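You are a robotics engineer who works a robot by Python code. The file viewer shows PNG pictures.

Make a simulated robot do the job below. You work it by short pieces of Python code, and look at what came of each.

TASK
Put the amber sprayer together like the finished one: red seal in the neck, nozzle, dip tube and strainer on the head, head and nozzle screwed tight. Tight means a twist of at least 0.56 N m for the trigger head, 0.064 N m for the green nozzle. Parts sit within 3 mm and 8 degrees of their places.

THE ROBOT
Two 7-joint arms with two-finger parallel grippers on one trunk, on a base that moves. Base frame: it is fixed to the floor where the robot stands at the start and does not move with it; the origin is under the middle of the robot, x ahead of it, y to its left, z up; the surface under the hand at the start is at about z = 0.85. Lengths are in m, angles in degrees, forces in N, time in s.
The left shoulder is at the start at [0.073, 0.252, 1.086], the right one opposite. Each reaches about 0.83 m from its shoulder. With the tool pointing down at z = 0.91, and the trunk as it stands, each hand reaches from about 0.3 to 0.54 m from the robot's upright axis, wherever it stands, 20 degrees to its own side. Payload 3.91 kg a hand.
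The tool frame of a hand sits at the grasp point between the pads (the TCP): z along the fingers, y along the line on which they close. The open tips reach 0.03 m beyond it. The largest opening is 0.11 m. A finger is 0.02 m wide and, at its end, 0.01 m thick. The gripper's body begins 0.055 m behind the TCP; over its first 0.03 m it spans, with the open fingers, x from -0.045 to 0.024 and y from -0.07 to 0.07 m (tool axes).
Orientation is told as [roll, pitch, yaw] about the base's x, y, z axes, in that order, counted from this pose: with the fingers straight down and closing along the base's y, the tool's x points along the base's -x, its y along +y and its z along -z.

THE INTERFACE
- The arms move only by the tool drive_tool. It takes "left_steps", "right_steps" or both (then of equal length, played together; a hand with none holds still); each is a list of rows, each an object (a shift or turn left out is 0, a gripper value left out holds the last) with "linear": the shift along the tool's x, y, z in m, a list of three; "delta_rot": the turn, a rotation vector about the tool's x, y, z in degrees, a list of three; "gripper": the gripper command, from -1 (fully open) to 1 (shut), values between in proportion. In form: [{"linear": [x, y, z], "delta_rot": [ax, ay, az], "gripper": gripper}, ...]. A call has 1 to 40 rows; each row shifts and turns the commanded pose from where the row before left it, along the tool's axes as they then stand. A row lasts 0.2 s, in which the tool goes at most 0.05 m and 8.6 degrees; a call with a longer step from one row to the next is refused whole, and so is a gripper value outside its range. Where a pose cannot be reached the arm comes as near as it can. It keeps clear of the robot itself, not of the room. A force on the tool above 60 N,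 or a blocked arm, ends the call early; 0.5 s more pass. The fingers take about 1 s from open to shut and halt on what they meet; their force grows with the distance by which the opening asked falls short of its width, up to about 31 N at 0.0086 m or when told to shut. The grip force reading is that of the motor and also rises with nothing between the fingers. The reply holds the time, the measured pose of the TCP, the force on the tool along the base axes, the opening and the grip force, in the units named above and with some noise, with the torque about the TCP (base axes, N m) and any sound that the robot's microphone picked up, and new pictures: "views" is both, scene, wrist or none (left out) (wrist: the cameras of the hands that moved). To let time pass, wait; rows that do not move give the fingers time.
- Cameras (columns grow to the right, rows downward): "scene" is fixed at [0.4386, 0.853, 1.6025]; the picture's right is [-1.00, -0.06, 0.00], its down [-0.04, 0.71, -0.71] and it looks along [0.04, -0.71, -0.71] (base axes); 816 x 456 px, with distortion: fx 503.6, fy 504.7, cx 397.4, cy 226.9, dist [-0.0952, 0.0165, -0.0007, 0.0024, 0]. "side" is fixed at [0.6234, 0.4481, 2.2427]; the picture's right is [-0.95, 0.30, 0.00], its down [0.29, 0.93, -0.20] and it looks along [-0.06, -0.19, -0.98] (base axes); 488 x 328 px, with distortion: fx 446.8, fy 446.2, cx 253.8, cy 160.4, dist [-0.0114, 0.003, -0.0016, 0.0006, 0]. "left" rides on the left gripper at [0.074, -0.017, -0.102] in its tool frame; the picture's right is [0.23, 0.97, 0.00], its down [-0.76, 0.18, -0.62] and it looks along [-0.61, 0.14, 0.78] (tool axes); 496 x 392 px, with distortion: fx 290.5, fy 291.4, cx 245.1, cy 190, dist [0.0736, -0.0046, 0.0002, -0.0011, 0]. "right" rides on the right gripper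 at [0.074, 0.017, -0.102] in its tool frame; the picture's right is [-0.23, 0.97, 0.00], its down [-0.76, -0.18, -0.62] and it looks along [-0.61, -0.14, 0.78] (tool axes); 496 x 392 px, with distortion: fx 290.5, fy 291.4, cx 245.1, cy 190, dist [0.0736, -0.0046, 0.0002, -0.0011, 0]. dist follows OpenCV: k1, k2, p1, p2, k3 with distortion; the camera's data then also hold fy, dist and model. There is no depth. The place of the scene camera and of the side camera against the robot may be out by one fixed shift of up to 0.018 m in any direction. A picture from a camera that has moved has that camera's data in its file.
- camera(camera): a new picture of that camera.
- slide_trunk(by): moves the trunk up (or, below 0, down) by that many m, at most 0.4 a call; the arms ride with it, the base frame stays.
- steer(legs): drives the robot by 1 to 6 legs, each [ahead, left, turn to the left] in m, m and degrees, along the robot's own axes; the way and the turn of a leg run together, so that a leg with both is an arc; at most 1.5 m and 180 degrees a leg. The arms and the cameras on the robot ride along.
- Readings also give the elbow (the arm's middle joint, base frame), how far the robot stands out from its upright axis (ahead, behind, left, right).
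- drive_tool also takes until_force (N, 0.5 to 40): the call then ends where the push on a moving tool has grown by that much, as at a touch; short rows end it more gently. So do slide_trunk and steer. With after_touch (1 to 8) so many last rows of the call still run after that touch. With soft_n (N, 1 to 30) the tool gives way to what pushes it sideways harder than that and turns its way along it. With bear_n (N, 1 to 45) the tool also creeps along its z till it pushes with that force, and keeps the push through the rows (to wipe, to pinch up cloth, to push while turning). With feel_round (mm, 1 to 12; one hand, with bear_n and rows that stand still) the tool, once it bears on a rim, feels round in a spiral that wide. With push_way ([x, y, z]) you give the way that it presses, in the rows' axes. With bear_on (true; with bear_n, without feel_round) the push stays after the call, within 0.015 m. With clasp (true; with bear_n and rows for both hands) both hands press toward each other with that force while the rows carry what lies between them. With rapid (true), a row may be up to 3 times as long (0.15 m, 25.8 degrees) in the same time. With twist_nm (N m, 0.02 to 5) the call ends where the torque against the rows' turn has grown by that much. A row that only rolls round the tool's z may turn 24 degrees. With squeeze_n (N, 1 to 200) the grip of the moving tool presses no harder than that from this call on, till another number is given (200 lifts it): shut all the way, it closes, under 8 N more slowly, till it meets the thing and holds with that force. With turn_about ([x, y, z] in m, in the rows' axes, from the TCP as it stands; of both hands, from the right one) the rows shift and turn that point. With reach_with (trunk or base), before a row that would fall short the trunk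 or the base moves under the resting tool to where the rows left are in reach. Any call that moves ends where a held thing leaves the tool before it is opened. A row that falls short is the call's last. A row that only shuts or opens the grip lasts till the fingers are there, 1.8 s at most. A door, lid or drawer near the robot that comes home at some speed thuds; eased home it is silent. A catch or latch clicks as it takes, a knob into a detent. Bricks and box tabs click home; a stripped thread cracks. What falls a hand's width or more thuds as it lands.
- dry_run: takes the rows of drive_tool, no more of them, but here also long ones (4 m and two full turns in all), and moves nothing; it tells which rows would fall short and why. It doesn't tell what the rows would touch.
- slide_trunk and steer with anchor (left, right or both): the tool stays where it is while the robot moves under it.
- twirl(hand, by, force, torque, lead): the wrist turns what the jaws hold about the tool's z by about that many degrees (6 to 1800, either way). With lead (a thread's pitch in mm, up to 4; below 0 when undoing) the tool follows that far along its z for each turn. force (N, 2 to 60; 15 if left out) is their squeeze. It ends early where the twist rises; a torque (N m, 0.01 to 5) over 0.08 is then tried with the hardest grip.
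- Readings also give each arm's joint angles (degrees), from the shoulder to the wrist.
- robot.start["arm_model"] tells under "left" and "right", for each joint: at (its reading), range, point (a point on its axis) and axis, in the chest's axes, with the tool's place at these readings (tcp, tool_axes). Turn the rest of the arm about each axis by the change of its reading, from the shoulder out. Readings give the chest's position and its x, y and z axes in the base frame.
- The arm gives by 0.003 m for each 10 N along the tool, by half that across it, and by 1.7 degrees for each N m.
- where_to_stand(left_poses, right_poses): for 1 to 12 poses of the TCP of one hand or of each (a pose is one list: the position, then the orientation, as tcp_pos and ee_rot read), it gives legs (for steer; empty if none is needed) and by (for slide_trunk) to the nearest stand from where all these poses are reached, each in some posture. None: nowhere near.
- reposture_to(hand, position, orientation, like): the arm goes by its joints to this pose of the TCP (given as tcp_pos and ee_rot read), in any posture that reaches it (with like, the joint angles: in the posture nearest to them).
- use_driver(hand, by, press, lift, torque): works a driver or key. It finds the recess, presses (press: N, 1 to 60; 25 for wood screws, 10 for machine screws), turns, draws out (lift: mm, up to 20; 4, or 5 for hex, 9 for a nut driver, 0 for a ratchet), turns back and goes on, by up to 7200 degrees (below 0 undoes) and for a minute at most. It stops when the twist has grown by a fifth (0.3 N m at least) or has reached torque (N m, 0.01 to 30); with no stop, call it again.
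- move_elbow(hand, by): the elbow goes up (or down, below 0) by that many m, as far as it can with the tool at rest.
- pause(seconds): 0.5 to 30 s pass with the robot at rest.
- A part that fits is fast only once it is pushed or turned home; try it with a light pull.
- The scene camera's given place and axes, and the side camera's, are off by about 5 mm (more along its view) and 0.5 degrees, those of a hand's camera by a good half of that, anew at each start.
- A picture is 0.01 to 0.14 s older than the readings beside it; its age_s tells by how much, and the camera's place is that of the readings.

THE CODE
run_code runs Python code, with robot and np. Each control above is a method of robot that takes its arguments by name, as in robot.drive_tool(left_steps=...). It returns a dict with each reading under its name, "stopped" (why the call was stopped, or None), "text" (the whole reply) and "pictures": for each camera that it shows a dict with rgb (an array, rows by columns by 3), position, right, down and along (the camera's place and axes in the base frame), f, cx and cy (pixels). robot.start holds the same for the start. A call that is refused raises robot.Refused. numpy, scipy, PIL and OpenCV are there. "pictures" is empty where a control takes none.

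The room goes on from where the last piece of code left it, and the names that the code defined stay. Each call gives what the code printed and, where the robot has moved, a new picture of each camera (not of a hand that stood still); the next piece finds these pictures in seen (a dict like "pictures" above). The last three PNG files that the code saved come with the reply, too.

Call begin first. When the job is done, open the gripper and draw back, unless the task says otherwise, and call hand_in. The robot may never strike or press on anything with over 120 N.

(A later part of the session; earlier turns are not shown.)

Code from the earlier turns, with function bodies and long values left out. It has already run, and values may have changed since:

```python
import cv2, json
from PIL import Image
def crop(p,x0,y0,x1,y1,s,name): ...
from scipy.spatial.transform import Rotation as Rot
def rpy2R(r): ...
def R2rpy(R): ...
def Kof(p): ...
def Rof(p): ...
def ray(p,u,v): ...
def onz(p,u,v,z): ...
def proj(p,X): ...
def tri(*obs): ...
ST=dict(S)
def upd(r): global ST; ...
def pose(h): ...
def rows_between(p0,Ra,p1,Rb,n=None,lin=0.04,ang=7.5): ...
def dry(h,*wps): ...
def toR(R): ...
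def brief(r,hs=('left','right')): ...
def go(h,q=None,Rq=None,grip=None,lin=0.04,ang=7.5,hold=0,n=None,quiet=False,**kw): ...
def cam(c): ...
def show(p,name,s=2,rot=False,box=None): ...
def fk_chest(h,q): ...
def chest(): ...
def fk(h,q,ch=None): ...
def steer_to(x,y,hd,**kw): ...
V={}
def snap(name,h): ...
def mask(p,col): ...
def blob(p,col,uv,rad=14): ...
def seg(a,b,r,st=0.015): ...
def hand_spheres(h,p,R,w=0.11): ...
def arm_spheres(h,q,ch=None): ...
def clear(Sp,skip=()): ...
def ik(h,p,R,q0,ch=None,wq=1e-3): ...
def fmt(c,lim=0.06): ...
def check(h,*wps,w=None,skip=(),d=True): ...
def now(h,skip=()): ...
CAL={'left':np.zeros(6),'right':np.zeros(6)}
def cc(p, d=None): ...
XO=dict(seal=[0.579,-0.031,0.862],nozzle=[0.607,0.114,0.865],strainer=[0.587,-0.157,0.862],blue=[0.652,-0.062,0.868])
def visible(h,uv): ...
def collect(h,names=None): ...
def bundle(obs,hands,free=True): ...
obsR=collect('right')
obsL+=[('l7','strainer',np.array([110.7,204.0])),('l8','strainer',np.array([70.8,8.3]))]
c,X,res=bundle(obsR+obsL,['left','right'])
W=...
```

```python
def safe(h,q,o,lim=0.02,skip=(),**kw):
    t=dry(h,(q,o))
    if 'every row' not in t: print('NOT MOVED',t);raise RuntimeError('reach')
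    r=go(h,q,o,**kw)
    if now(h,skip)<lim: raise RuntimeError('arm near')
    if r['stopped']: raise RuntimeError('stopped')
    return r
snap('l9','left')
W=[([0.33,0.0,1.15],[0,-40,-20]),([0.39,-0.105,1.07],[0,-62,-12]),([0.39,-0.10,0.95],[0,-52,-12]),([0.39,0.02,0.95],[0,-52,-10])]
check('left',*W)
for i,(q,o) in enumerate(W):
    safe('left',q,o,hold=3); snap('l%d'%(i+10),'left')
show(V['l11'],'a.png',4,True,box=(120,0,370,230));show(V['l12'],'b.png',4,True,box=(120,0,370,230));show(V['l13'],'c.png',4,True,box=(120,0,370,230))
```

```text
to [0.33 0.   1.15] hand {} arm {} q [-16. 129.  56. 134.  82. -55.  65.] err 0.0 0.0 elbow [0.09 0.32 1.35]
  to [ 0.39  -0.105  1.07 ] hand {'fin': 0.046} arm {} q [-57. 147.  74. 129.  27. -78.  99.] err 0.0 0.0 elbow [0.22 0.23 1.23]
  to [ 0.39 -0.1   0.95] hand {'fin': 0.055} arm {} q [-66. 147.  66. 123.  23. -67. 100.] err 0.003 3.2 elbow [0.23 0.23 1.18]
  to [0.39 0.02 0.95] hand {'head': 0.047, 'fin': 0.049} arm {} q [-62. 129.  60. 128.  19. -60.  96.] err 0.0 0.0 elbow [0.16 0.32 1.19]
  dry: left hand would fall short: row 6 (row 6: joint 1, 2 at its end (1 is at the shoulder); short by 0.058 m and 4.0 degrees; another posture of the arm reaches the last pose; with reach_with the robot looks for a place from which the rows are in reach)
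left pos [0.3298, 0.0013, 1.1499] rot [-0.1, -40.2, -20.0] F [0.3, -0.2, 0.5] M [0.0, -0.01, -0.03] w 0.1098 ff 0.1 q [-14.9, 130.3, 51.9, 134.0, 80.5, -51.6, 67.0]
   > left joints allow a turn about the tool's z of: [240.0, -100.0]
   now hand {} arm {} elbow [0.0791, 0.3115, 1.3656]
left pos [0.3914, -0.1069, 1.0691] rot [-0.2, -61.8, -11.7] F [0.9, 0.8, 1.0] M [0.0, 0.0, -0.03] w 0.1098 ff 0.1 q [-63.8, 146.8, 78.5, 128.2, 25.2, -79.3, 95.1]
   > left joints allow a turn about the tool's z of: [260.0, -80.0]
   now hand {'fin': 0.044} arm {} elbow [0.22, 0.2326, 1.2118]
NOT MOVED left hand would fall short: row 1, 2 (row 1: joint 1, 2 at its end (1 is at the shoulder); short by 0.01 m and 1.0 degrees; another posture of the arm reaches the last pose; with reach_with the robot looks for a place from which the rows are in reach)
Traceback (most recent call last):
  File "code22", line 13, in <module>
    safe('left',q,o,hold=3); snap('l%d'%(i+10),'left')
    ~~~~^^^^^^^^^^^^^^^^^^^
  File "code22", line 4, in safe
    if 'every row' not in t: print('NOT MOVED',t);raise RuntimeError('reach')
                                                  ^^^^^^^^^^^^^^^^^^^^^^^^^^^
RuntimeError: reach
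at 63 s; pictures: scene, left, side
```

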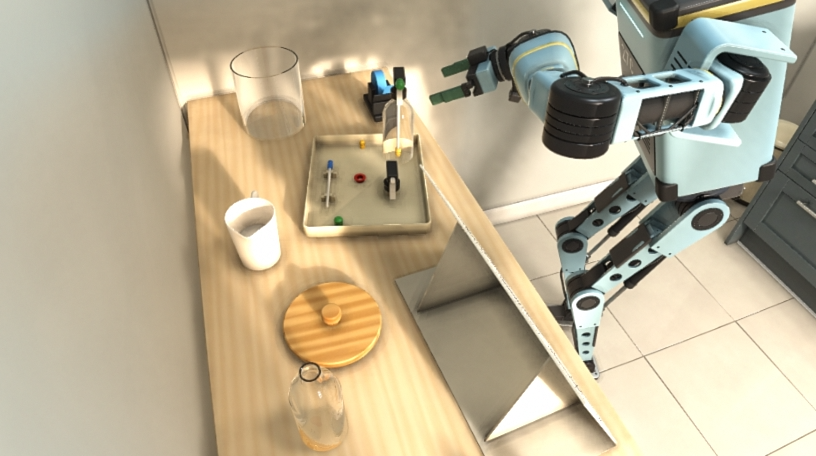

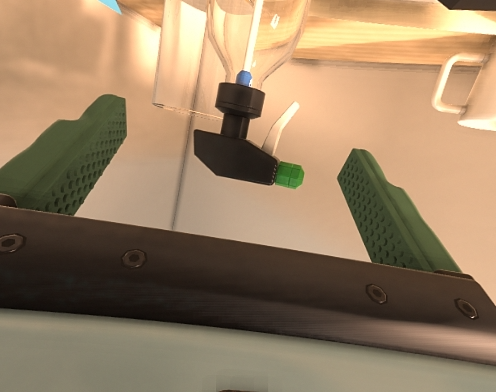

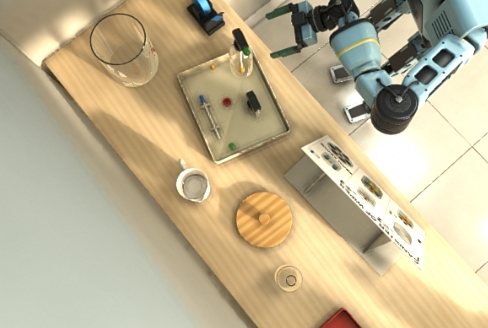

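```python
def rect(p,o,ex,ey,xr,yr,name=None,s=8,grid=10,gam=1.0,raw=False):
    # picture of the plane through o; ex = right, ey = up; ranges in mm; s px per mm
    q=p if raw or 'hand' not in p else cc(p)
    xs=np.arange(xr[0],xr[1],1/s);ys=np.arange(yr[1],yr[0],-1/s)
    G=np.array(o)+xs[None,:,None]/1000*np.array(ex)+ys[:,None,None]/1000*np.array(ey)
    c=(G-q['position'])@Rof(q).T;x=c[...,0]/c[...,2];y=c[...,1]/c[...,2];k1,k2,p1,p2,_=q['dist'];r2=x*x+y*y;f=1+k1*r2+k2*r2*r2
    u=(x*f+2*p1*x*y+p2*(r2+2*x*x))*q['f']+q['cx'];v=(y*f+p1*(r2+2*y*y)+2*p2*x*y)*q['fy']+q['cy']
    im=cv2.remap(p['rgb'],u.astype(np.float32),v.astype(np.float32),cv2.INTER_CUBIC)
    if gam!=1: im=(255*(im/255.)**gam).astype(np.uint8)
    if grid:
        ov=im.copy()
        for g in np.arange(np.ceil(xr[0]/grid)*grid,xr[1],grid):
            X=int(round((g-xr[0])*s));cv2.line(ov,(X,0),(X,im.shape[0]),(0,255,255) if g else (255,0,255),1)
        for g in np.arange(np.ceil(yr[0]/grid)*grid,yr[1],grid):
            Y=int(round((yr[1]-g)*s));cv2.line(ov,(0,Y),(im.shape[1],Y),(0,255,255) if g else (255,0,255),1)
        im=cv2.addWeighted(im,0.6,ov,0.4,0)
        for g in np.arange(np.ceil(xr[0]/grid)*grid,xr[1],grid): cv2.putText(im,'%d'%g,(int((g-xr[0])*s)+2,12),0,0.42,(0,0,255),1,cv2.LINE_AA)
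        for g in np.arange(np.ceil(yr[0]/grid)*grid,yr[1],grid): cv2.putText(im,'%d'%g,(1,int((yr[1]-g)*s)-2),0,0.42,(0,0,255),1,cv2.LINE_AA)
    if name: Image.fromarray(im).save(name)
    return im
rect(V['l11'],[0.499,-0.118,0.85],[0,-1,0],[0,0,1],(-70,50),(130,250),'a.png',gam=0.6)
W=[([0.37,0.0,1.03],[0,-55,-10]),([0.39,0.025,0.95],[0,-52,-10])]
check('left',*W)
for i,(q,o) in enumerate(W):
    safe('left',q,o,hold=3); snap('l%d'%(i+12),'left')
rect(V['l13'],[0.505,0.02,0.85],[0,-1,0],[0,0,1],(-70,60),(-5,100),'b.png',gam=0.6)
```

```text
to [0.37 0.   1.03] hand {} arm {} q [-65. 127.  75. 136.  27. -71.  89.] err 0.0 0.0 elbow [0.15 0.32 1.2 ]
  to [0.39  0.025 0.95 ] hand {'head': 0.055} arm {} q [-66. 128.  62. 128.  17. -60.  95.] err 0.0 0.0 elbow [0.15 0.32 1.19]
  dry: every row is in reach
left pos [0.3689, 0.0013, 1.0325] rot [0.5, -54.9, -10.5] F [-0.1, 0.3, 0.3] M [0.02, -0.05, 0.01] w 0.1098 ff 0.1 q [-52.1, 130.4, 58.9, 135.9, 25.6, -65.9, 98.3]
   > left joints allow a turn about the tool's z of: [290.0, -80.0]
   now hand {} arm {} elbow [0.1564, 0.3071, 1.253]
left pos [0.3898, 0.0236, 0.9481] rot [-0.3, -52.2, -9.5] F [-0.1, 0.4, -0.6] M [0.01, 0.02, 0.02] w 0.1098 ff 0.1 q [-56.5, 132.8, 48.2, 127.0, 14.4, -56.8, 105.9]
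   > left joints allow a turn about the tool's z of: [300.0, -70.0]
   now hand {'head': 0.054} arm {} elbow [0.1699, 0.3025, 1.224]
at 66 s; pictures: scene, left, side, a.png, b.png
```

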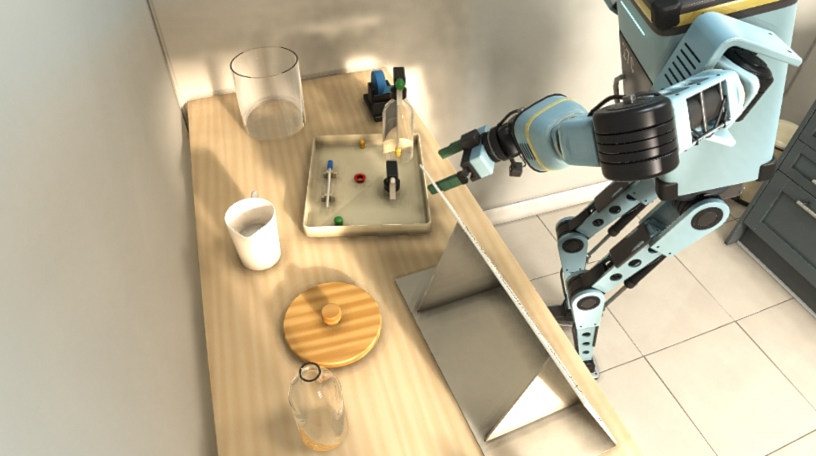

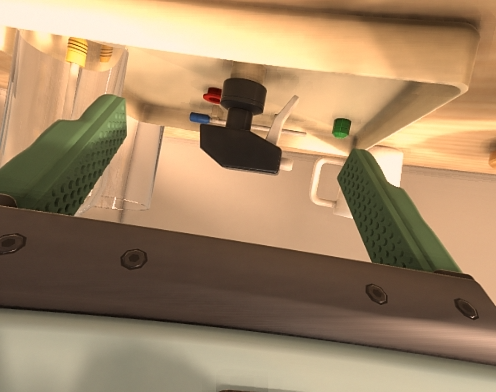

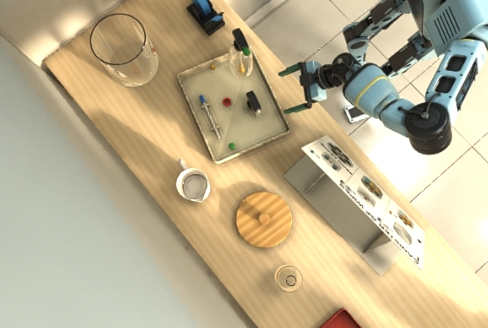

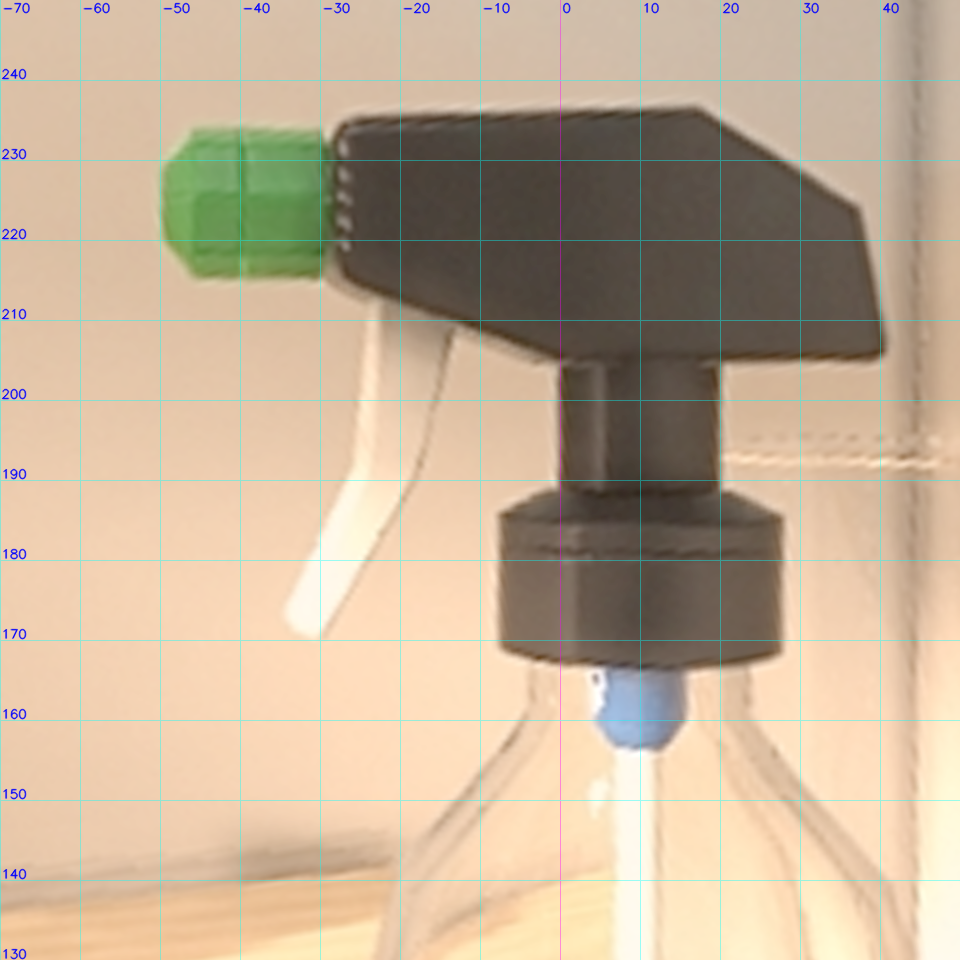

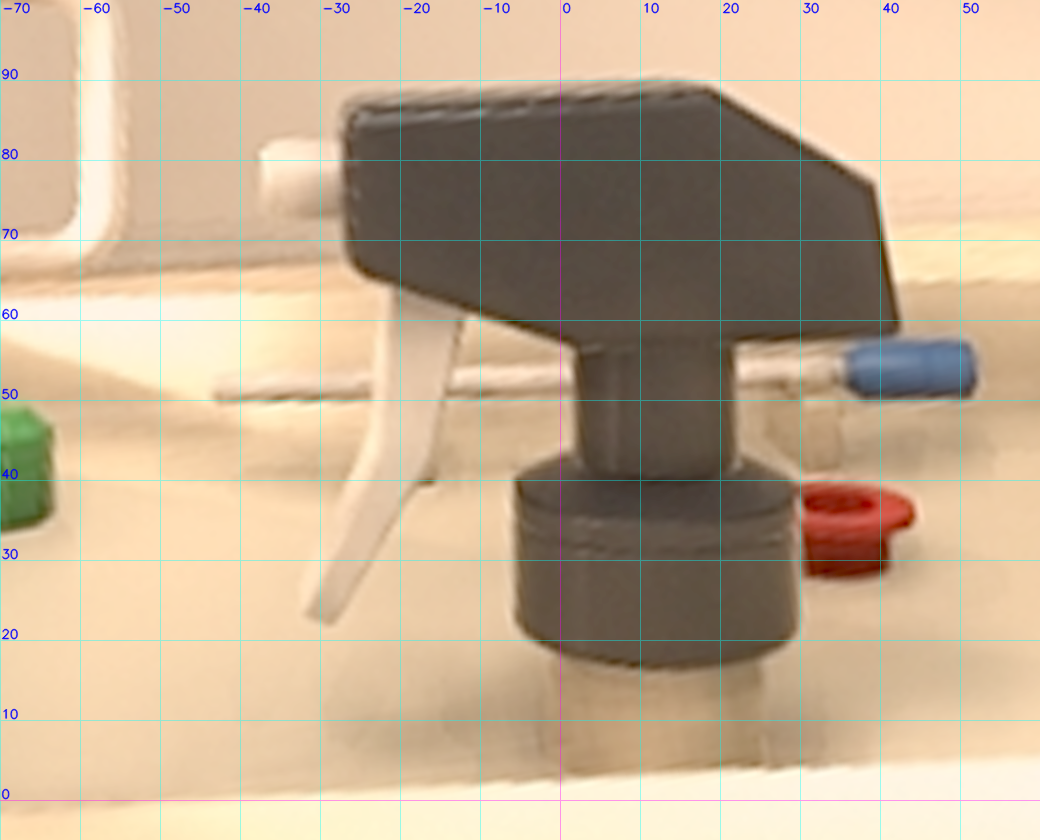

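```python
rect(V['l9'],[0.4,0.05,0.85],[0,-1,0],[1,0,0],(-220,220),(-160,160),'a.png',s=2.2,grid=20)
def ring(p,uv,rad=16):
    g=p['rgb'].astype(float).mean(2);yy,xx=np.mgrid[:g.shape[0],:g.shape[1]]
    m=(((xx-uv[0])**2+(yy-uv[1])**2)<rad**2);t=(np.median(g[m])+g[m].min())/2
    m&=g<t;e=cv2.fitEllipse(np.c_[xx[m],yy[m]].astype(np.float32));return e
ob=[]
for n,uv in [('ls',(291,184)),('l0',(291,174)),('l1',(287,152)),('l2',(455,101))]:
    e=ring(V[n],uv);print(n,e);ob.append((cc(V[n]),*e[0]))
print(tri(*ob))
rect(V['l13'],[0.582,-0.028,0.85],[0,-1,0],[0,0,1],(-50,50),(-10,50),'b.png',gam=0.7)
rect(V['l13'],[0.609,0.116,0.85],[0.25,-0.97,0],[0,0,1],(-50,50),(-10,50),'c.png',gam=0.7)
```

```text
ls ((290.7066955566406, 183.965576171875), (14.137941360473633, 18.44659423828125), 79.38581848144531)
l0 ((290.3711853027344, 173.50885009765625), (11.620187759399414, 16.224382400512695), 81.32525634765625)
l1 ((287.019775390625, 152.0668487548828), (11.878694534301758, 14.45003604888916), 75.2447738647461)
l2 ((454.7222595214844, 101.27592468261719), (13.028450965881348, 22.59684181213379), 58.11505889892578)
(array([0.5698, 0.5478, 1.0236]), array([0.001 , 0.0009, 0.0005, 0.0004]))
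at 66 s; pictures: a.png, b.png, c.png
```

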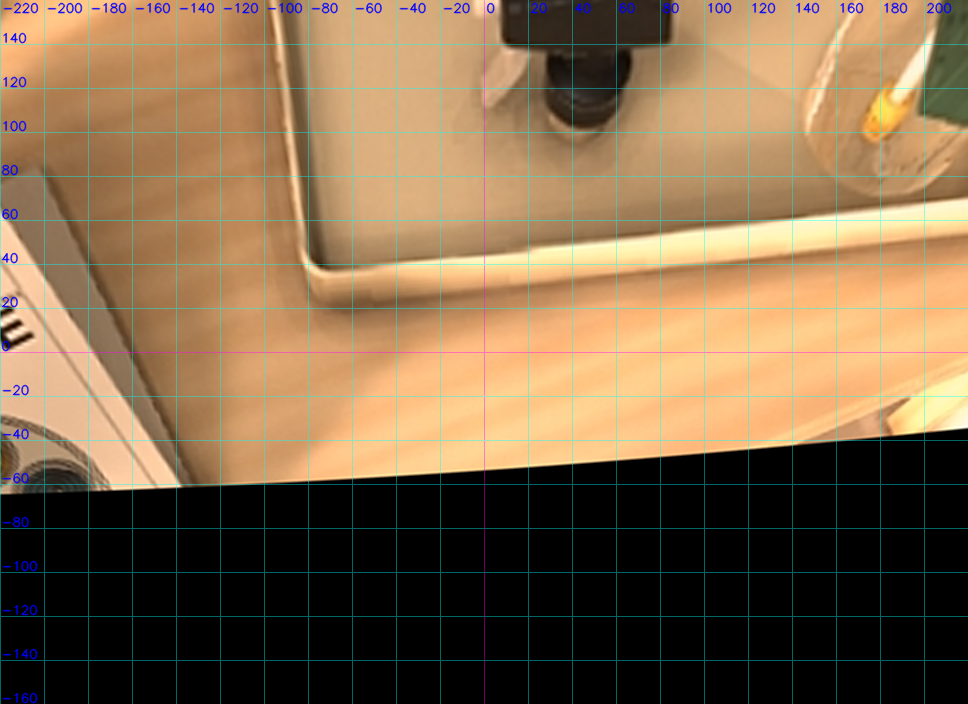

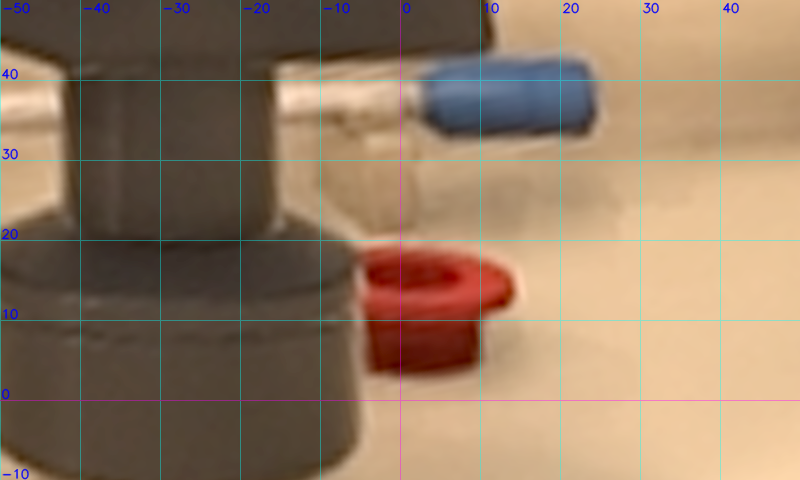

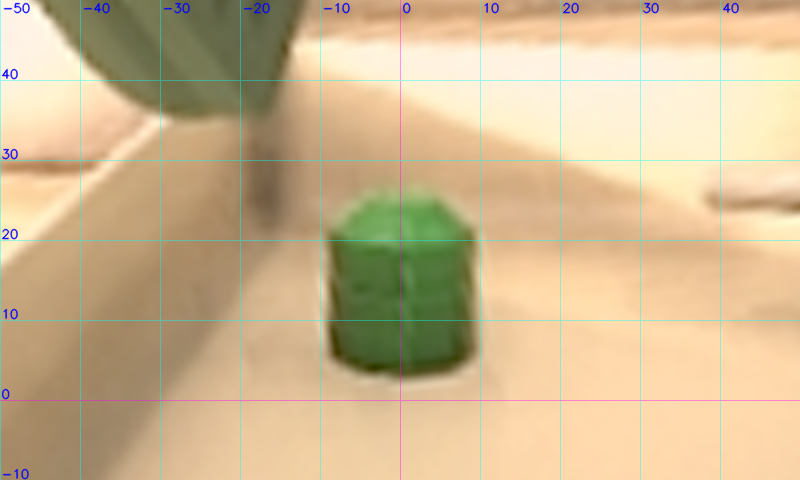

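```python
BOT0=np.array([0.5698,0.5478,1.0236])
safe('left',[0.33,0.05,1.10],[0,-35,-10])
r=steer_to(-0.38,-0.12,0)
c0=np.array(ST['robot x, y, heading'])
tgt=np.array([c0[0]+0.45,c0[1]+0.25,1.2])
q,e,ea=ik('left',tgt,rpy2R([0,0,0]),[140,30,-100,90,-60,90,-90]);print(q,e,ea,fk('left',q)[2][3])
try:
    r=upd(robot.reposture_to(hand='left',position=list(map(float,tgt)),orientation=[0,0,0],like=list(map(float,q))));brief(r)
except robot.Refused as ex: print('refused',ex)
```

```text
left pos [0.3308, 0.0503, 1.0993] rot [0.1, -34.7, -10.0] F [0.4, 0.2, -0.1] M [0.02, 0.0, 0.02] w 0.1098 ff 0.0 q [-19.0, 126.9, 45.8, 134.7, 75.0, -55.7, 73.1]
   > left joints allow a turn about the tool's z of: [250.0, -100.0]
   now hand {} arm {} elbow [0.0818, 0.3279, 1.3488]
t: 69.5
left_tcp_pos: [0.0736, 0.1138, 1.1011]
left_ee_rot: [0.0, -34.9, -10.1]
left_force: [-0.3, 0.5, -0.4]
left_moment: [-0.02, 0.03, 0.01]
left_grip_width: 0.1098
left_finger_force: 0.1
left_joint angles: [-19.0, 126.9, 45.8, 134.7, 74.9, -55.7, 73.1]
left_elbow: [-0.1763, 0.3899, 1.3467]
right_tcp_pos: [0.0536, -0.1529, 1.2855]
right_ee_rot: [1.5, -21.9, -28.0]
right_force: [-0.8, 0.2, 0.2]
right_moment: [0.0, 0.0, -0.01]
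right_grip_width: 0.11
right_finger_force: 0.0
right_joint angles: [138.9, 12.9, -75.6, 93.4, -81.8, 114.2, -71.4]
right_elbow: [-0.0415, -0.4156, 1.358]
trunk travel left (down, up): [-0.45, 0.064]
robot x, y, heading: [-0.3747, -0.1154, 0.4]
stands out: [0.485, 0.28, 0.581, 0.363]
chest position: [-0.3493, -0.1152, 1.2006]
chest axes: [[0.9365, 0.0003, -0.3506], [-0.0004, 1.0, -0.0001], [0.3506, 0.0003, 0.9365]]
[ 143.985    47.5542 -100.2527  101.696   -65.0721   99.8655 -125.7308] 2.8250238570101904e-07 9.375087600074571e-05 [-0.1223  0.3626  1.3249]
left pos [0.0753, 0.1349, 1.1999] rot [0.0, -0.2, 0.0] F [0.4, 0.0, 1.1] M [0.02, 0.0, 0.03] w 0.1098 ff 0.0 q [138.8, 48.0, -94.7, 102.0, -67.5, 102.2, -124.3]
right pos [0.0548, -0.1521, 1.2843] rot [1.5, -21.7, -28.1] F [0.4, -1.1, 0.4] M [0.04, 0.04, -0.01] w 0.11 ff 0.0 q [138.1, 13.1, -76.2, 93.8, -82.0, 113.5, -71.4]
at 76 s; pictures: scene, right, left, side
```

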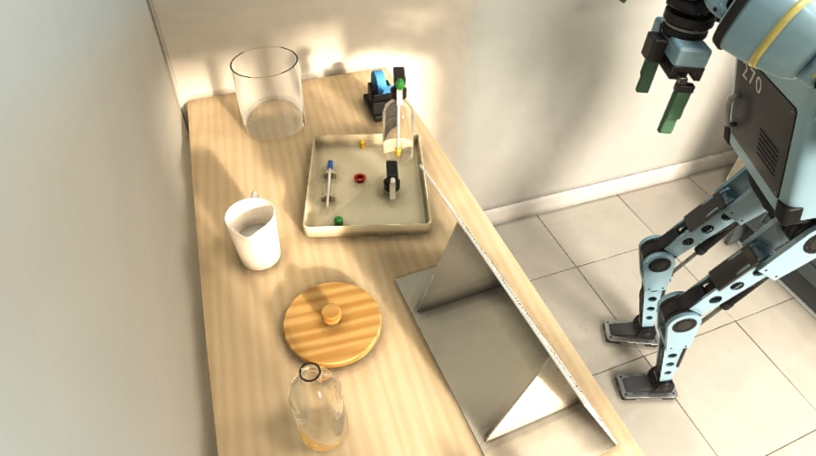

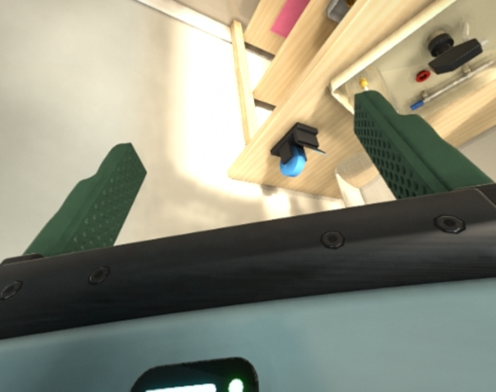

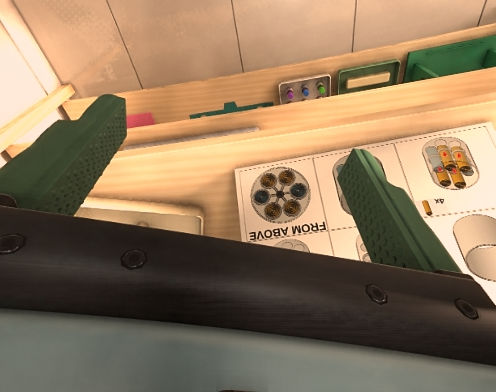

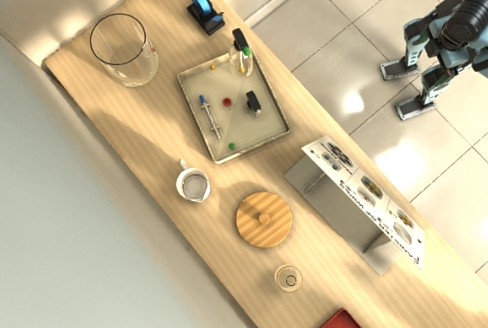

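```python
def grip(h,g,n=3,quiet=False,**kw):
    r=upd(robot.drive_tool(**{h+'_steps':[{'gripper':float(g)}]+[{'linear':[0,0,0]}]*n},**kw))
    if not quiet: brief(r,(h,))
    return r
def gw(w): return 1-2*w/0.11
def toolcam(p):
    q=cc(p);o=dict(q);o.pop('hand');Rt=p['Rt']
    h=p['hand'];s=1 if h=='right' else -1
    o['position']=Rt.T@(q['position']-p['tcp'])
    for k in('right','down','along'): o[k]=Rt.T@q[k]
    return o
for h in('left','right'):
    a=[toolcam(p) for p in V.values() if p['hand']==h]
    print(h,np.mean([x['position'] for x in a],0),np.std([x['position'] for x in a],0),np.mean([Rof(x) for x in a],0),np.std([Rof(x) for x in a],0).max())
ims=[]
for h in('left','right'):
    grip(h,gw(0.012));p=snap(h+'_12',h);t=toolcam(p);w=ST[h+'_grip_width']
    im=cv2.resize(p['rgb'],None,fx=5,fy=5,interpolation=cv2.INTER_CUBIC)
    for y in(-w/2,w/2):
        pts=[proj(t,X) for X in [[0.01,y,-0.02],[0.01,y,0.03],[-0.01,y,0.03],[-0.01,y,-0.02]]]
        cv2.polylines(im,[np.int32((np.array(pts)+0.5)*5)],False,(255,0,0),1)
    ims.append(im[400:1250,900:1550])
Image.fromarray(np.hstack(ims)).save('a.png')
```

```text
left [ 0.0704 -0.0149 -0.0987] [0.0009 0.0008 0.0006] [[ 0.2293  0.9734  0.0005]
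 [-0.7583  0.1789 -0.6268]
 [-0.6102  0.1433  0.7792]] 0.0017977401656602654
right [ 0.0697  0.0172 -0.1008] [0.0008 0.0011 0.0009] [[-0.2201  0.9755 -0.003 ]
 [-0.7593 -0.1733 -0.6272]
 [-0.6124 -0.1357  0.7788]] 0.0013196427578032936
left pos [0.0753, 0.135, 1.2] rot [0.0, -0.3, 0.0] F [0.4, 0.5, -0.3] M [0.04, -0.02, -0.01] w 0.0119 ff 0.0 q [138.8, 48.0, -94.6, 102.0, -67.5, 102.3, -124.3]
   > left joints allow a turn about the tool's z of: [50.0, -310.0]
right pos [0.0548, -0.1521, 1.2846] rot [1.5, -21.7, -28.1] F [-0.7, -0.2, 0.4] M [0.0, 0.0, -0.02] w 0.012 ff 0.0 q [138.1, 13.1, -76.2, 93.8, -82.0, 113.5, -71.4]
   > right joints allow a turn about the tool's z of: [250.0, -100.0]
at 80 s; pictures: scene, right, left, side, a.png
```

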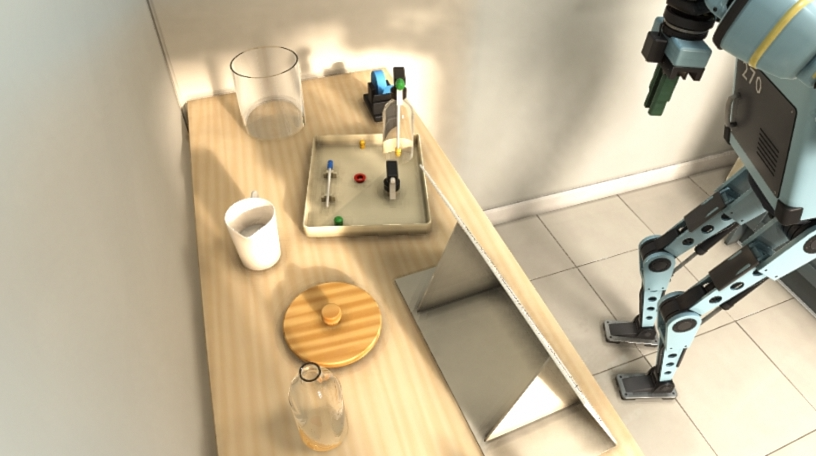

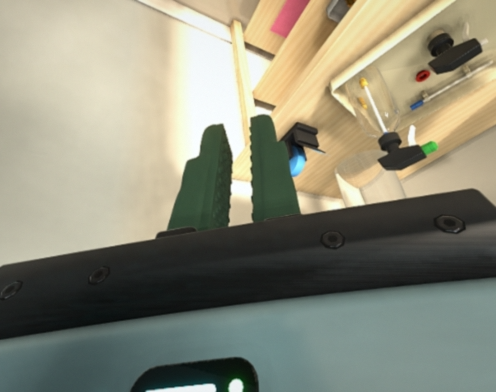

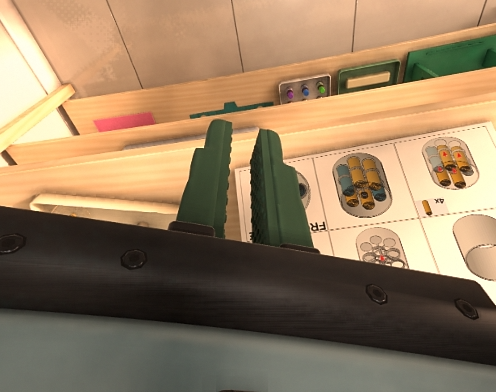

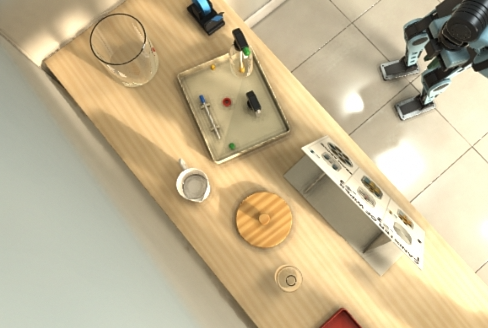

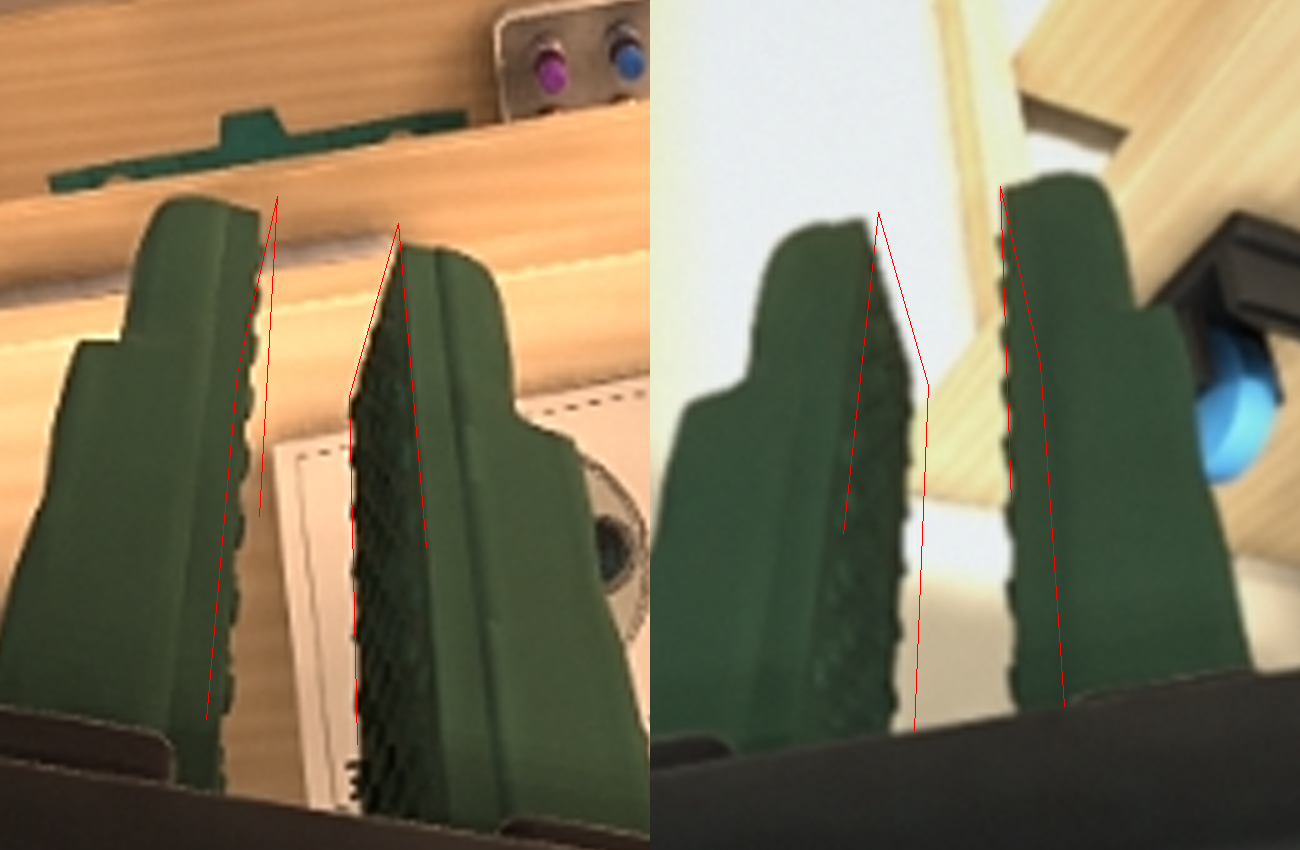

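```python
for i in range(5):
    p=cam('left');print(p['position'],p['along'],p['age_s'])
for i in range(5):
    r=upd(robot.pause(seconds=0.5));print(r['left_tcp_pos'],r['left_ee_rot'],r['left_force'],r['left_moment'],r['robot x, y, heading'])
print(r['text'])
for n,p in V.items():
    if p['hand']=='left': print(n,toolcam(p)['position'])
```

```text
[0.0014 0.1186 1.3031] [ 0.608   0.143  -0.7809] 0.028
[0.0014 0.1186 1.3031] [ 0.608   0.143  -0.7809] 0.028
[0.0014 0.1186 1.3031] [ 0.608   0.143  -0.7809] 0.028
[0.0014 0.1186 1.3031] [ 0.608   0.143  -0.7809] 0.028
[0.0014 0.1186 1.3031] [ 0.608   0.143  -0.7809] 0.028
[0.0752, 0.1349, 1.2] [0.0, -0.3, -0.1] [-0.2, -0.3, -0.7] [-0.01, -0.02, 0.02] [-0.3749, -0.1153, 0.4]
[0.0752, 0.1349, 1.2] [0.0, -0.3, -0.1] [-0.9, 0.2, -0.5] [0.02, -0.02, -0.02] [-0.3749, -0.1153, 0.4]
[0.0752, 0.1349, 1.2] [0.0, -0.3, -0.1] [0.2, -0.4, 0.6] [0.0, 0.01, 0.01] [-0.3749, -0.1153, 0.4]
[0.0752, 0.1349, 1.2] [0.0, -0.3, -0.1] [-0.5, 0.0, -0.2] [-0.02, -0.01, -0.03] [-0.3749, -0.1153, 0.4]
[0.0752, 0.1349, 1.2] [0.0, -0.3, -0.1] [-0.9, 1.4, 0.1] [0.02, 0.05, 0.06] [-0.3749, -0.1153, 0.4]
t: 82.3
left_tcp_pos: [0.0752, 0.1349, 1.2]
left_ee_rot: [0.0, -0.3, -0.1]
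left_force: [-0.9, 1.4, 0.1]
left_mean force: [-0.12, -0.25, 0.13]
left_moment: [0.02, 0.05, 0.06]
left_grip_width: 0.0119
left_finger_force: 0.0
left_joint angles: [138.8, 48.0, -94.6, 102.0, -67.5, 102.3, -124.3]
left_elbow: [-0.1158, 0.366, 1.3138]
right_tcp_pos: [0.0548, -0.1521, 1.2846]
right_ee_rot: [1.5, -21.7, -28.1]
right_force: [0.5, 0.3, -1.2]
right_mean force: [-0.09, 0.45, -0.11]
right_moment: [0.02, -0.01, -0.01]
right_grip_width: 0.012
right_finger_force: 0.0
right_joint angles: [138.1, 13.1, -76.2, 93.8, -82.0, 113.5, -71.4]
right_elbow: [-0.0411, -0.4142, 1.3596]
trunk travel left (down, up): [-0.454, 0.06]
robot x, y, heading: [-0.3749, -0.1153, 0.4]
stands out: [0.503, 0.28, 0.549, 0.363]
chest position: [-0.3513, -0.1145, 1.2034]
chest axes: [[0.9402, 0.0003, -0.3407], [-0.0003, 1.0, 0.0], [0.3407, 0.0001, 0.9402]]
l0 [ 0.0707 -0.0149 -0.0991]
ls [ 0.0692 -0.0155 -0.0997]
l1 [ 0.0707 -0.0142 -0.0979]
l2 [ 0.0702 -0.0143 -0.0986]
l3 [ 0.0703 -0.016  -0.0986]
l4 [ 0.0721 -0.0144 -0.0984]
l5 [ 0.0719 -0.0153 -0.0977]
l6 [ 0.0697 -0.0151 -0.0986]
l7 [ 0.0714 -0.0153 -0.0993]
l8 [ 0.07   -0.0143 -0.0991]
l9 [ 0.0701 -0.0171 -0.099 ]
l10 [ 0.069  -0.0151 -0.0998]
l11 [ 0.069  -0.0145 -0.0977]
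l12 [ 0.0708 -0.0145 -0.0983]
l13 [ 0.0702 -0.0135 -0.0989]
left_12 [ 0.0696 -0.0153 -0.0993]
at 82 s; pictures: scene, side
```

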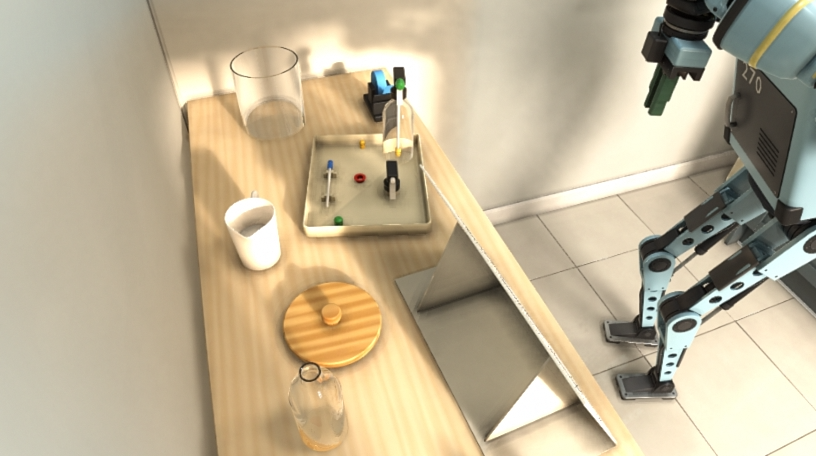

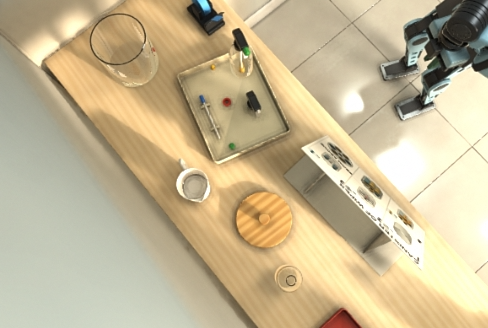

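```python
def nominal(p):
    s=1 if p['hand']=='right' else -1
    return p
MN={}
for h in('left','right'):
    a=[p for p in V.values() if p['hand']==h]
    pos=np.mean([p['Rt'].T@(p['position']-p['tcp']) for p in a],0);Rm=np.mean([Rof(p)@p['Rt'] for p in a],0);U,_,Vt=np.linalg.svd(Rm);MN[h]=(pos,U@Vt);print(h,MN[h])
def fromtcp(p,a=1.0):
    o=dict(p);pos,Rm=MN[p['hand']]
    o['position']=(1-a)*p['position']+a*(p['tcp']+p['Rt']@pos);M=(1-a)*Rof(p)+a*(Rm@p['Rt'].T);o['right'],o['down'],o['along']=M;return o
Vraw=dict(V)
for a in(0,0.5,1):
    V={n:fromtcp(p,a) for n,p in Vraw.items()}
    c,X,res=bundle(obsR+obsL,['left','right'])
    print(a,np.sqrt((res[:len(obsR)]**2).mean()),np.sqrt((res[len(obsR):]**2).mean()),np.median(np.abs(res)),c,X)
V=dict(Vraw)
```

```text
left (array([ 0.0741, -0.016 , -0.103 ]), array([[ 0.2275,  0.9738,  0.0003],
       [-0.7614,  0.1781, -0.6233],
       [-0.607 ,  0.1416,  0.782 ]]))
right (array([ 0.0726,  0.0164, -0.1017]), array([[-0.2262,  0.9741, -0.0008],
       [-0.7614, -0.1774, -0.6236],
       [-0.6075, -0.1405,  0.7818]]))
sd [0.5815 0.7358 0.803  1.7477 1.594  1.6699 0.9256 0.9189 0.5457 2.1596
 2.0793 2.0392 0.7319 0.6584 1.3042 0.4563 0.3248 1.1396 0.526  0.5236
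 1.3243 0.661  1.2073 1.4988]
0 0.6291018725394164 0.656252323049852 0.33097005724716233 {'left': array([ 0.0002,  0.0005,  0.0058, -0.0043,  0.0011, -0.0016]), 'right': array([ 0.0014,  0.0015,  0.0024, -0.0048,  0.0058, -0.0036])} {'blue': array([ 0.6535, -0.0574,  0.8728]), 'nozzle': array([0.6093, 0.1163, 0.8669]), 'seal': array([ 0.582 , -0.0281,  0.8629]), 'strainer': array([ 0.5911, -0.1532,  0.865 ])}
sd [0.5514 0.7018 0.766  1.6173 1.4776 1.4707 0.9489 0.8924 0.563  2.0837
 2.15   1.7854 0.6428 0.6254 1.3169 0.4377 0.3221 1.1135 0.4541 0.5034
 1.3572 0.5609 1.1037 1.487 ]
0.5 0.5601152785578131 0.5571844256361255 0.27300471936867154 {'left': array([ 0.0003, -0.0002,  0.0055, -0.0047,  0.0016, -0.0014]), 'right': array([ 0.0003,  0.0019,  0.0014, -0.0037,  0.0084, -0.0028])} {'blue': array([ 0.6534, -0.0572,  0.8725]), 'nozzle': array([0.6091, 0.1168, 0.866 ]), 'seal': array([ 0.5818, -0.028 ,  0.8624]), 'strainer': array([ 0.5913, -0.1541,  0.8634])}
sd [0.5993 0.8193 0.789  1.8673 1.6198 1.6133 1.119  1.0003 0.6394 2.2789
 2.3981 1.9979 0.7029 0.7465 1.5412 0.5284 0.4152 1.243  0.4975 0.5712
 1.568  0.6082 1.1925 1.6449]
1 0.7085903501644778 0.642730137071976 0.33595253007112547 {'left': array([ 0.0004, -0.0007,  0.0052, -0.0054,  0.0019, -0.001 ]), 'right': array([-0.0003,  0.0022,  0.0004, -0.0032,  0.0102, -0.0027])} {'blue': array([ 0.6537, -0.0573,  0.8717]), 'nozzle': array([0.6089, 0.1171, 0.8657]), 'seal': array([ 0.5817, -0.028 ,  0.862 ]), 'strainer': array([ 0.5918, -0.1554,  0.8614])}
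at 82 s; pictures: none, as the robot has not moved
```

```python
V={n:fromtcp(p,0.5) for n,p in Vraw.items()}
c,X,res=bundle(obsR+obsL,['left','right']);CAL.update(c);XO.update(X)
def snap(name,h):
    p=dict(cam(h)); p['hand']=h; p['tcp'],p['Rt']=pose(h); Vraw[name]=p; V[name]=fromtcp(p,0.5); return V[name]
def toolcam(p):
    h=p['hand'];o=dict(p);o['position']=MN[h][0];o['right'],o['down'],o['along']=MN[h][1];o=cc(o);o.pop('hand');return o
def fused(p):
    # tool pose that goes with a fused picture pose
    pos,Rm=MN[p['hand']];U,_,Vt=np.linalg.svd(Rof(p));Rt=(U@Vt).T@Rm;return p['position']-Rt@pos,Rt
def rel(h,d=(0,0,0),rv=(0,0,0),n=None,hold=0,grip=None,lin=0.04,ang=7.5,quiet=False,**kw):
    p,R=pose(h)
    return go(h,p+np.array(d,float),Rot.from_rotvec(np.radians(rv)).as_matrix()@R,n=n,hold=hold,grip=grip,lin=lin,ang=ang,quiet=quiet,**kw)
grip('right',-1,1,True);grip('left',-1,1,True)
go('left',[0.07,0.2,1.25],[0,0,0])
r=steer_to(0.0,0.06,-6)
W=[([0.54,0.53,1.24],[0,0,0]),([0.57,0.548,1.10],[0,0,0]),([0.57,0.548,1.035],[0,0,0])]
check('left',*W,skip=('bottle',))
```

```text
sd [0.5514 0.7018 0.766  1.6173 1.4776 1.4707 0.9489 0.8924 0.563  2.0837
 2.15   1.7854 0.6428 0.6254 1.3169 0.4377 0.3221 1.1135 0.4541 0.5034
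 1.3572 0.5609 1.1037 1.487 ]
left pos [0.0697, 0.1987, 1.2486] rot [0.0, 0.2, 0.0] F [-0.1, -0.2, 1.2] M [0.0, -0.01, 0.01] w 0.1094 ff 0.0 q [147.2, 52.8, -95.6, 95.4, -65.0, 110.8, -133.8]
   > left joints allow a turn about the tool's z of: [40.0, -310.0]
t: 89.7
left_tcp_pos: [0.4892, 0.3137, 1.2493]
left_ee_rot: [0.0, 0.4, -6.7]
left_force: [0.0, -0.6, -1.0]
left_moment: [0.0, -0.02, -0.03]
left_grip_width: 0.1094
left_finger_force: 0.0
left_joint angles: [147.1, 52.8, -95.6, 95.5, -65.1, 110.8, -133.7]
left_elbow: [0.2966, 0.5233, 1.3209]
right_tcp_pos: [0.4326, -0.0337, 1.2849]
right_ee_rot: [1.5, -21.8, -34.9]
right_force: [0.2, -0.4, -0.3]
right_moment: [-0.01, 0.0, -0.01]
right_grip_width: 0.1099
right_finger_force: 0.0
right_joint angles: [139.7, 12.8, -75.3, 93.1, -81.6, 114.5, -71.4]
right_elbow: [0.3054, -0.2833, 1.3566]
trunk travel left (down, up): [-0.447, 0.067]
robot x, y, heading: [0.0094, 0.0514, -6.7]
stands out: [0.5, 0.28, 0.569, 0.363]
chest position: [0.0376, 0.0513, 1.1953]
chest axes: [[0.9269, -0.1095, -0.3589], [0.1174, 0.9931, 0.0002], [0.3564, -0.0423, 0.9334]]
  to [0.54 0.53 1.24] hand {} arm {} q [ 150.   62. -105.   68.  -81.  115. -168.] err 0.0 0.0 elbow [0.26 0.56 1.3 ]
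  to [0.57  0.548 1.1  ] hand {} arm {'card': 0.046} q [ 136.   67. -109.   72.  -82.   97. -169.] err 0.0 0.0 elbow [0.27 0.57 1.25]
  to [0.57  0.548 1.035] hand {} arm {'card': 0.028} q [ 130.   69. -111.   75.  -83.   89. -169.] err 0.0 0.0 elbow [0.26 0.58 1.23]
  dry: every row is in reach
at 90 s; pictures: scene, right, left, side
```

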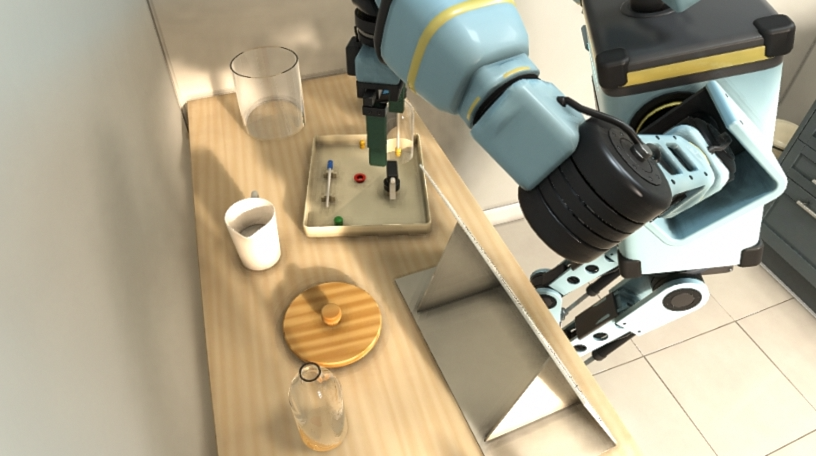

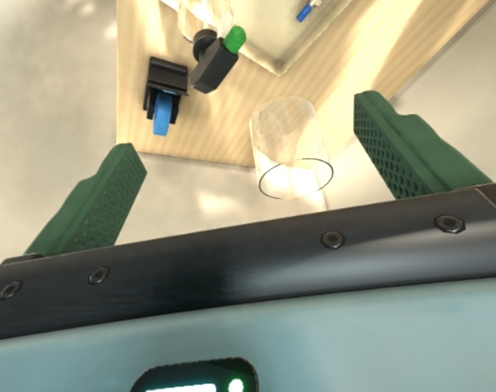

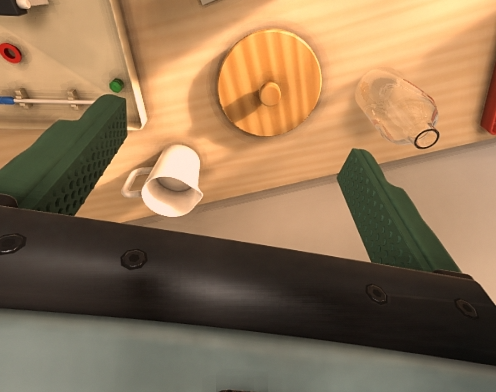

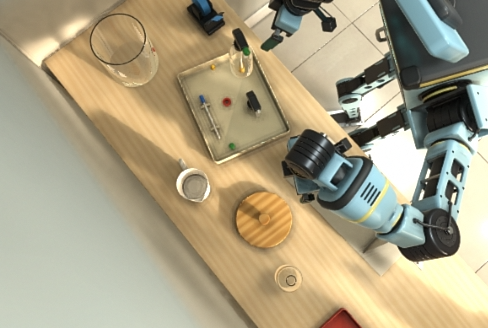

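```python
safe('left',[0.55,0.52,1.20],[0,0,35],skip=('bottle',),hold=2)
r=upd(robot.move_elbow(hand='left',by=0.06));brief(r,('left',));now('left')
snap('b1','left')
check('left',([0.57,0.548,1.10],[0,0,35]),([0.57,0.548,1.035],[0,0,35]),skip=('bottle',))
safe('left',[0.57,0.548,1.10],[0,0,35],skip=('bottle',),hold=3)
snap('b2','left')
rect(V['b2'],BOT0,[0,-1,0],[1,0,0],(-40,40),(-40,40),'a.png',s=8)
```

```text
left pos [0.5516, 0.5196, 1.1999] rot [0.1, 0.2, 34.8] F [0.1, -0.3, 0.1] M [0.04, 0.0, 0.01] w 0.1094 ff 0.1 q [142.3, 63.8, -100.8, 71.9, -82.1, 111.0, -130.2]
   > left joints allow a turn about the tool's z of: [40.0, -300.0]
   now hand {} arm {} elbow [0.2702, 0.5647, 1.2759]
left pos [0.5511, 0.519, 1.1988] rot [0.0, 0.2, 34.8] F [-0.5, -0.1, 0.4] M [-0.02, -0.01, 0.02] w 0.1094 ff 0.0 q [164.7, 57.5, -138.6, 72.0, -65.4, 98.1, -133.9]
   now hand {} arm {} elbow [0.2484, 0.5522, 1.3357]
  to [0.57  0.548 1.1  ] hand {} arm {} q [ 155.   61. -141.   72.  -68.   87. -137.] err 0.0 0.0 elbow [0.26 0.56 1.3 ]
  to [0.57  0.548 1.035] hand {} arm {} q [ 149.   63. -142.   75.  -69.   79. -136.] err 0.0 0.0 elbow [0.27 0.57 1.28]
  dry: every row is in reach
left pos [0.57, 0.5488, 1.1019] rot [-0.3, -0.2, 35.4] F [0.5, -0.4, 0.5] M [0.01, 0.0, 0.0] w 0.1094 ff 0.1 q [146.6, 65.2, -123.9, 72.1, -76.3, 92.9, -135.0]
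   > left joints allow a turn about the tool's z of: [30.0, -310.0]
   now hand {} arm {} elbow [0.2635, 0.5703, 1.2663]
at 94 s; pictures: scene, left, side, a.png
```

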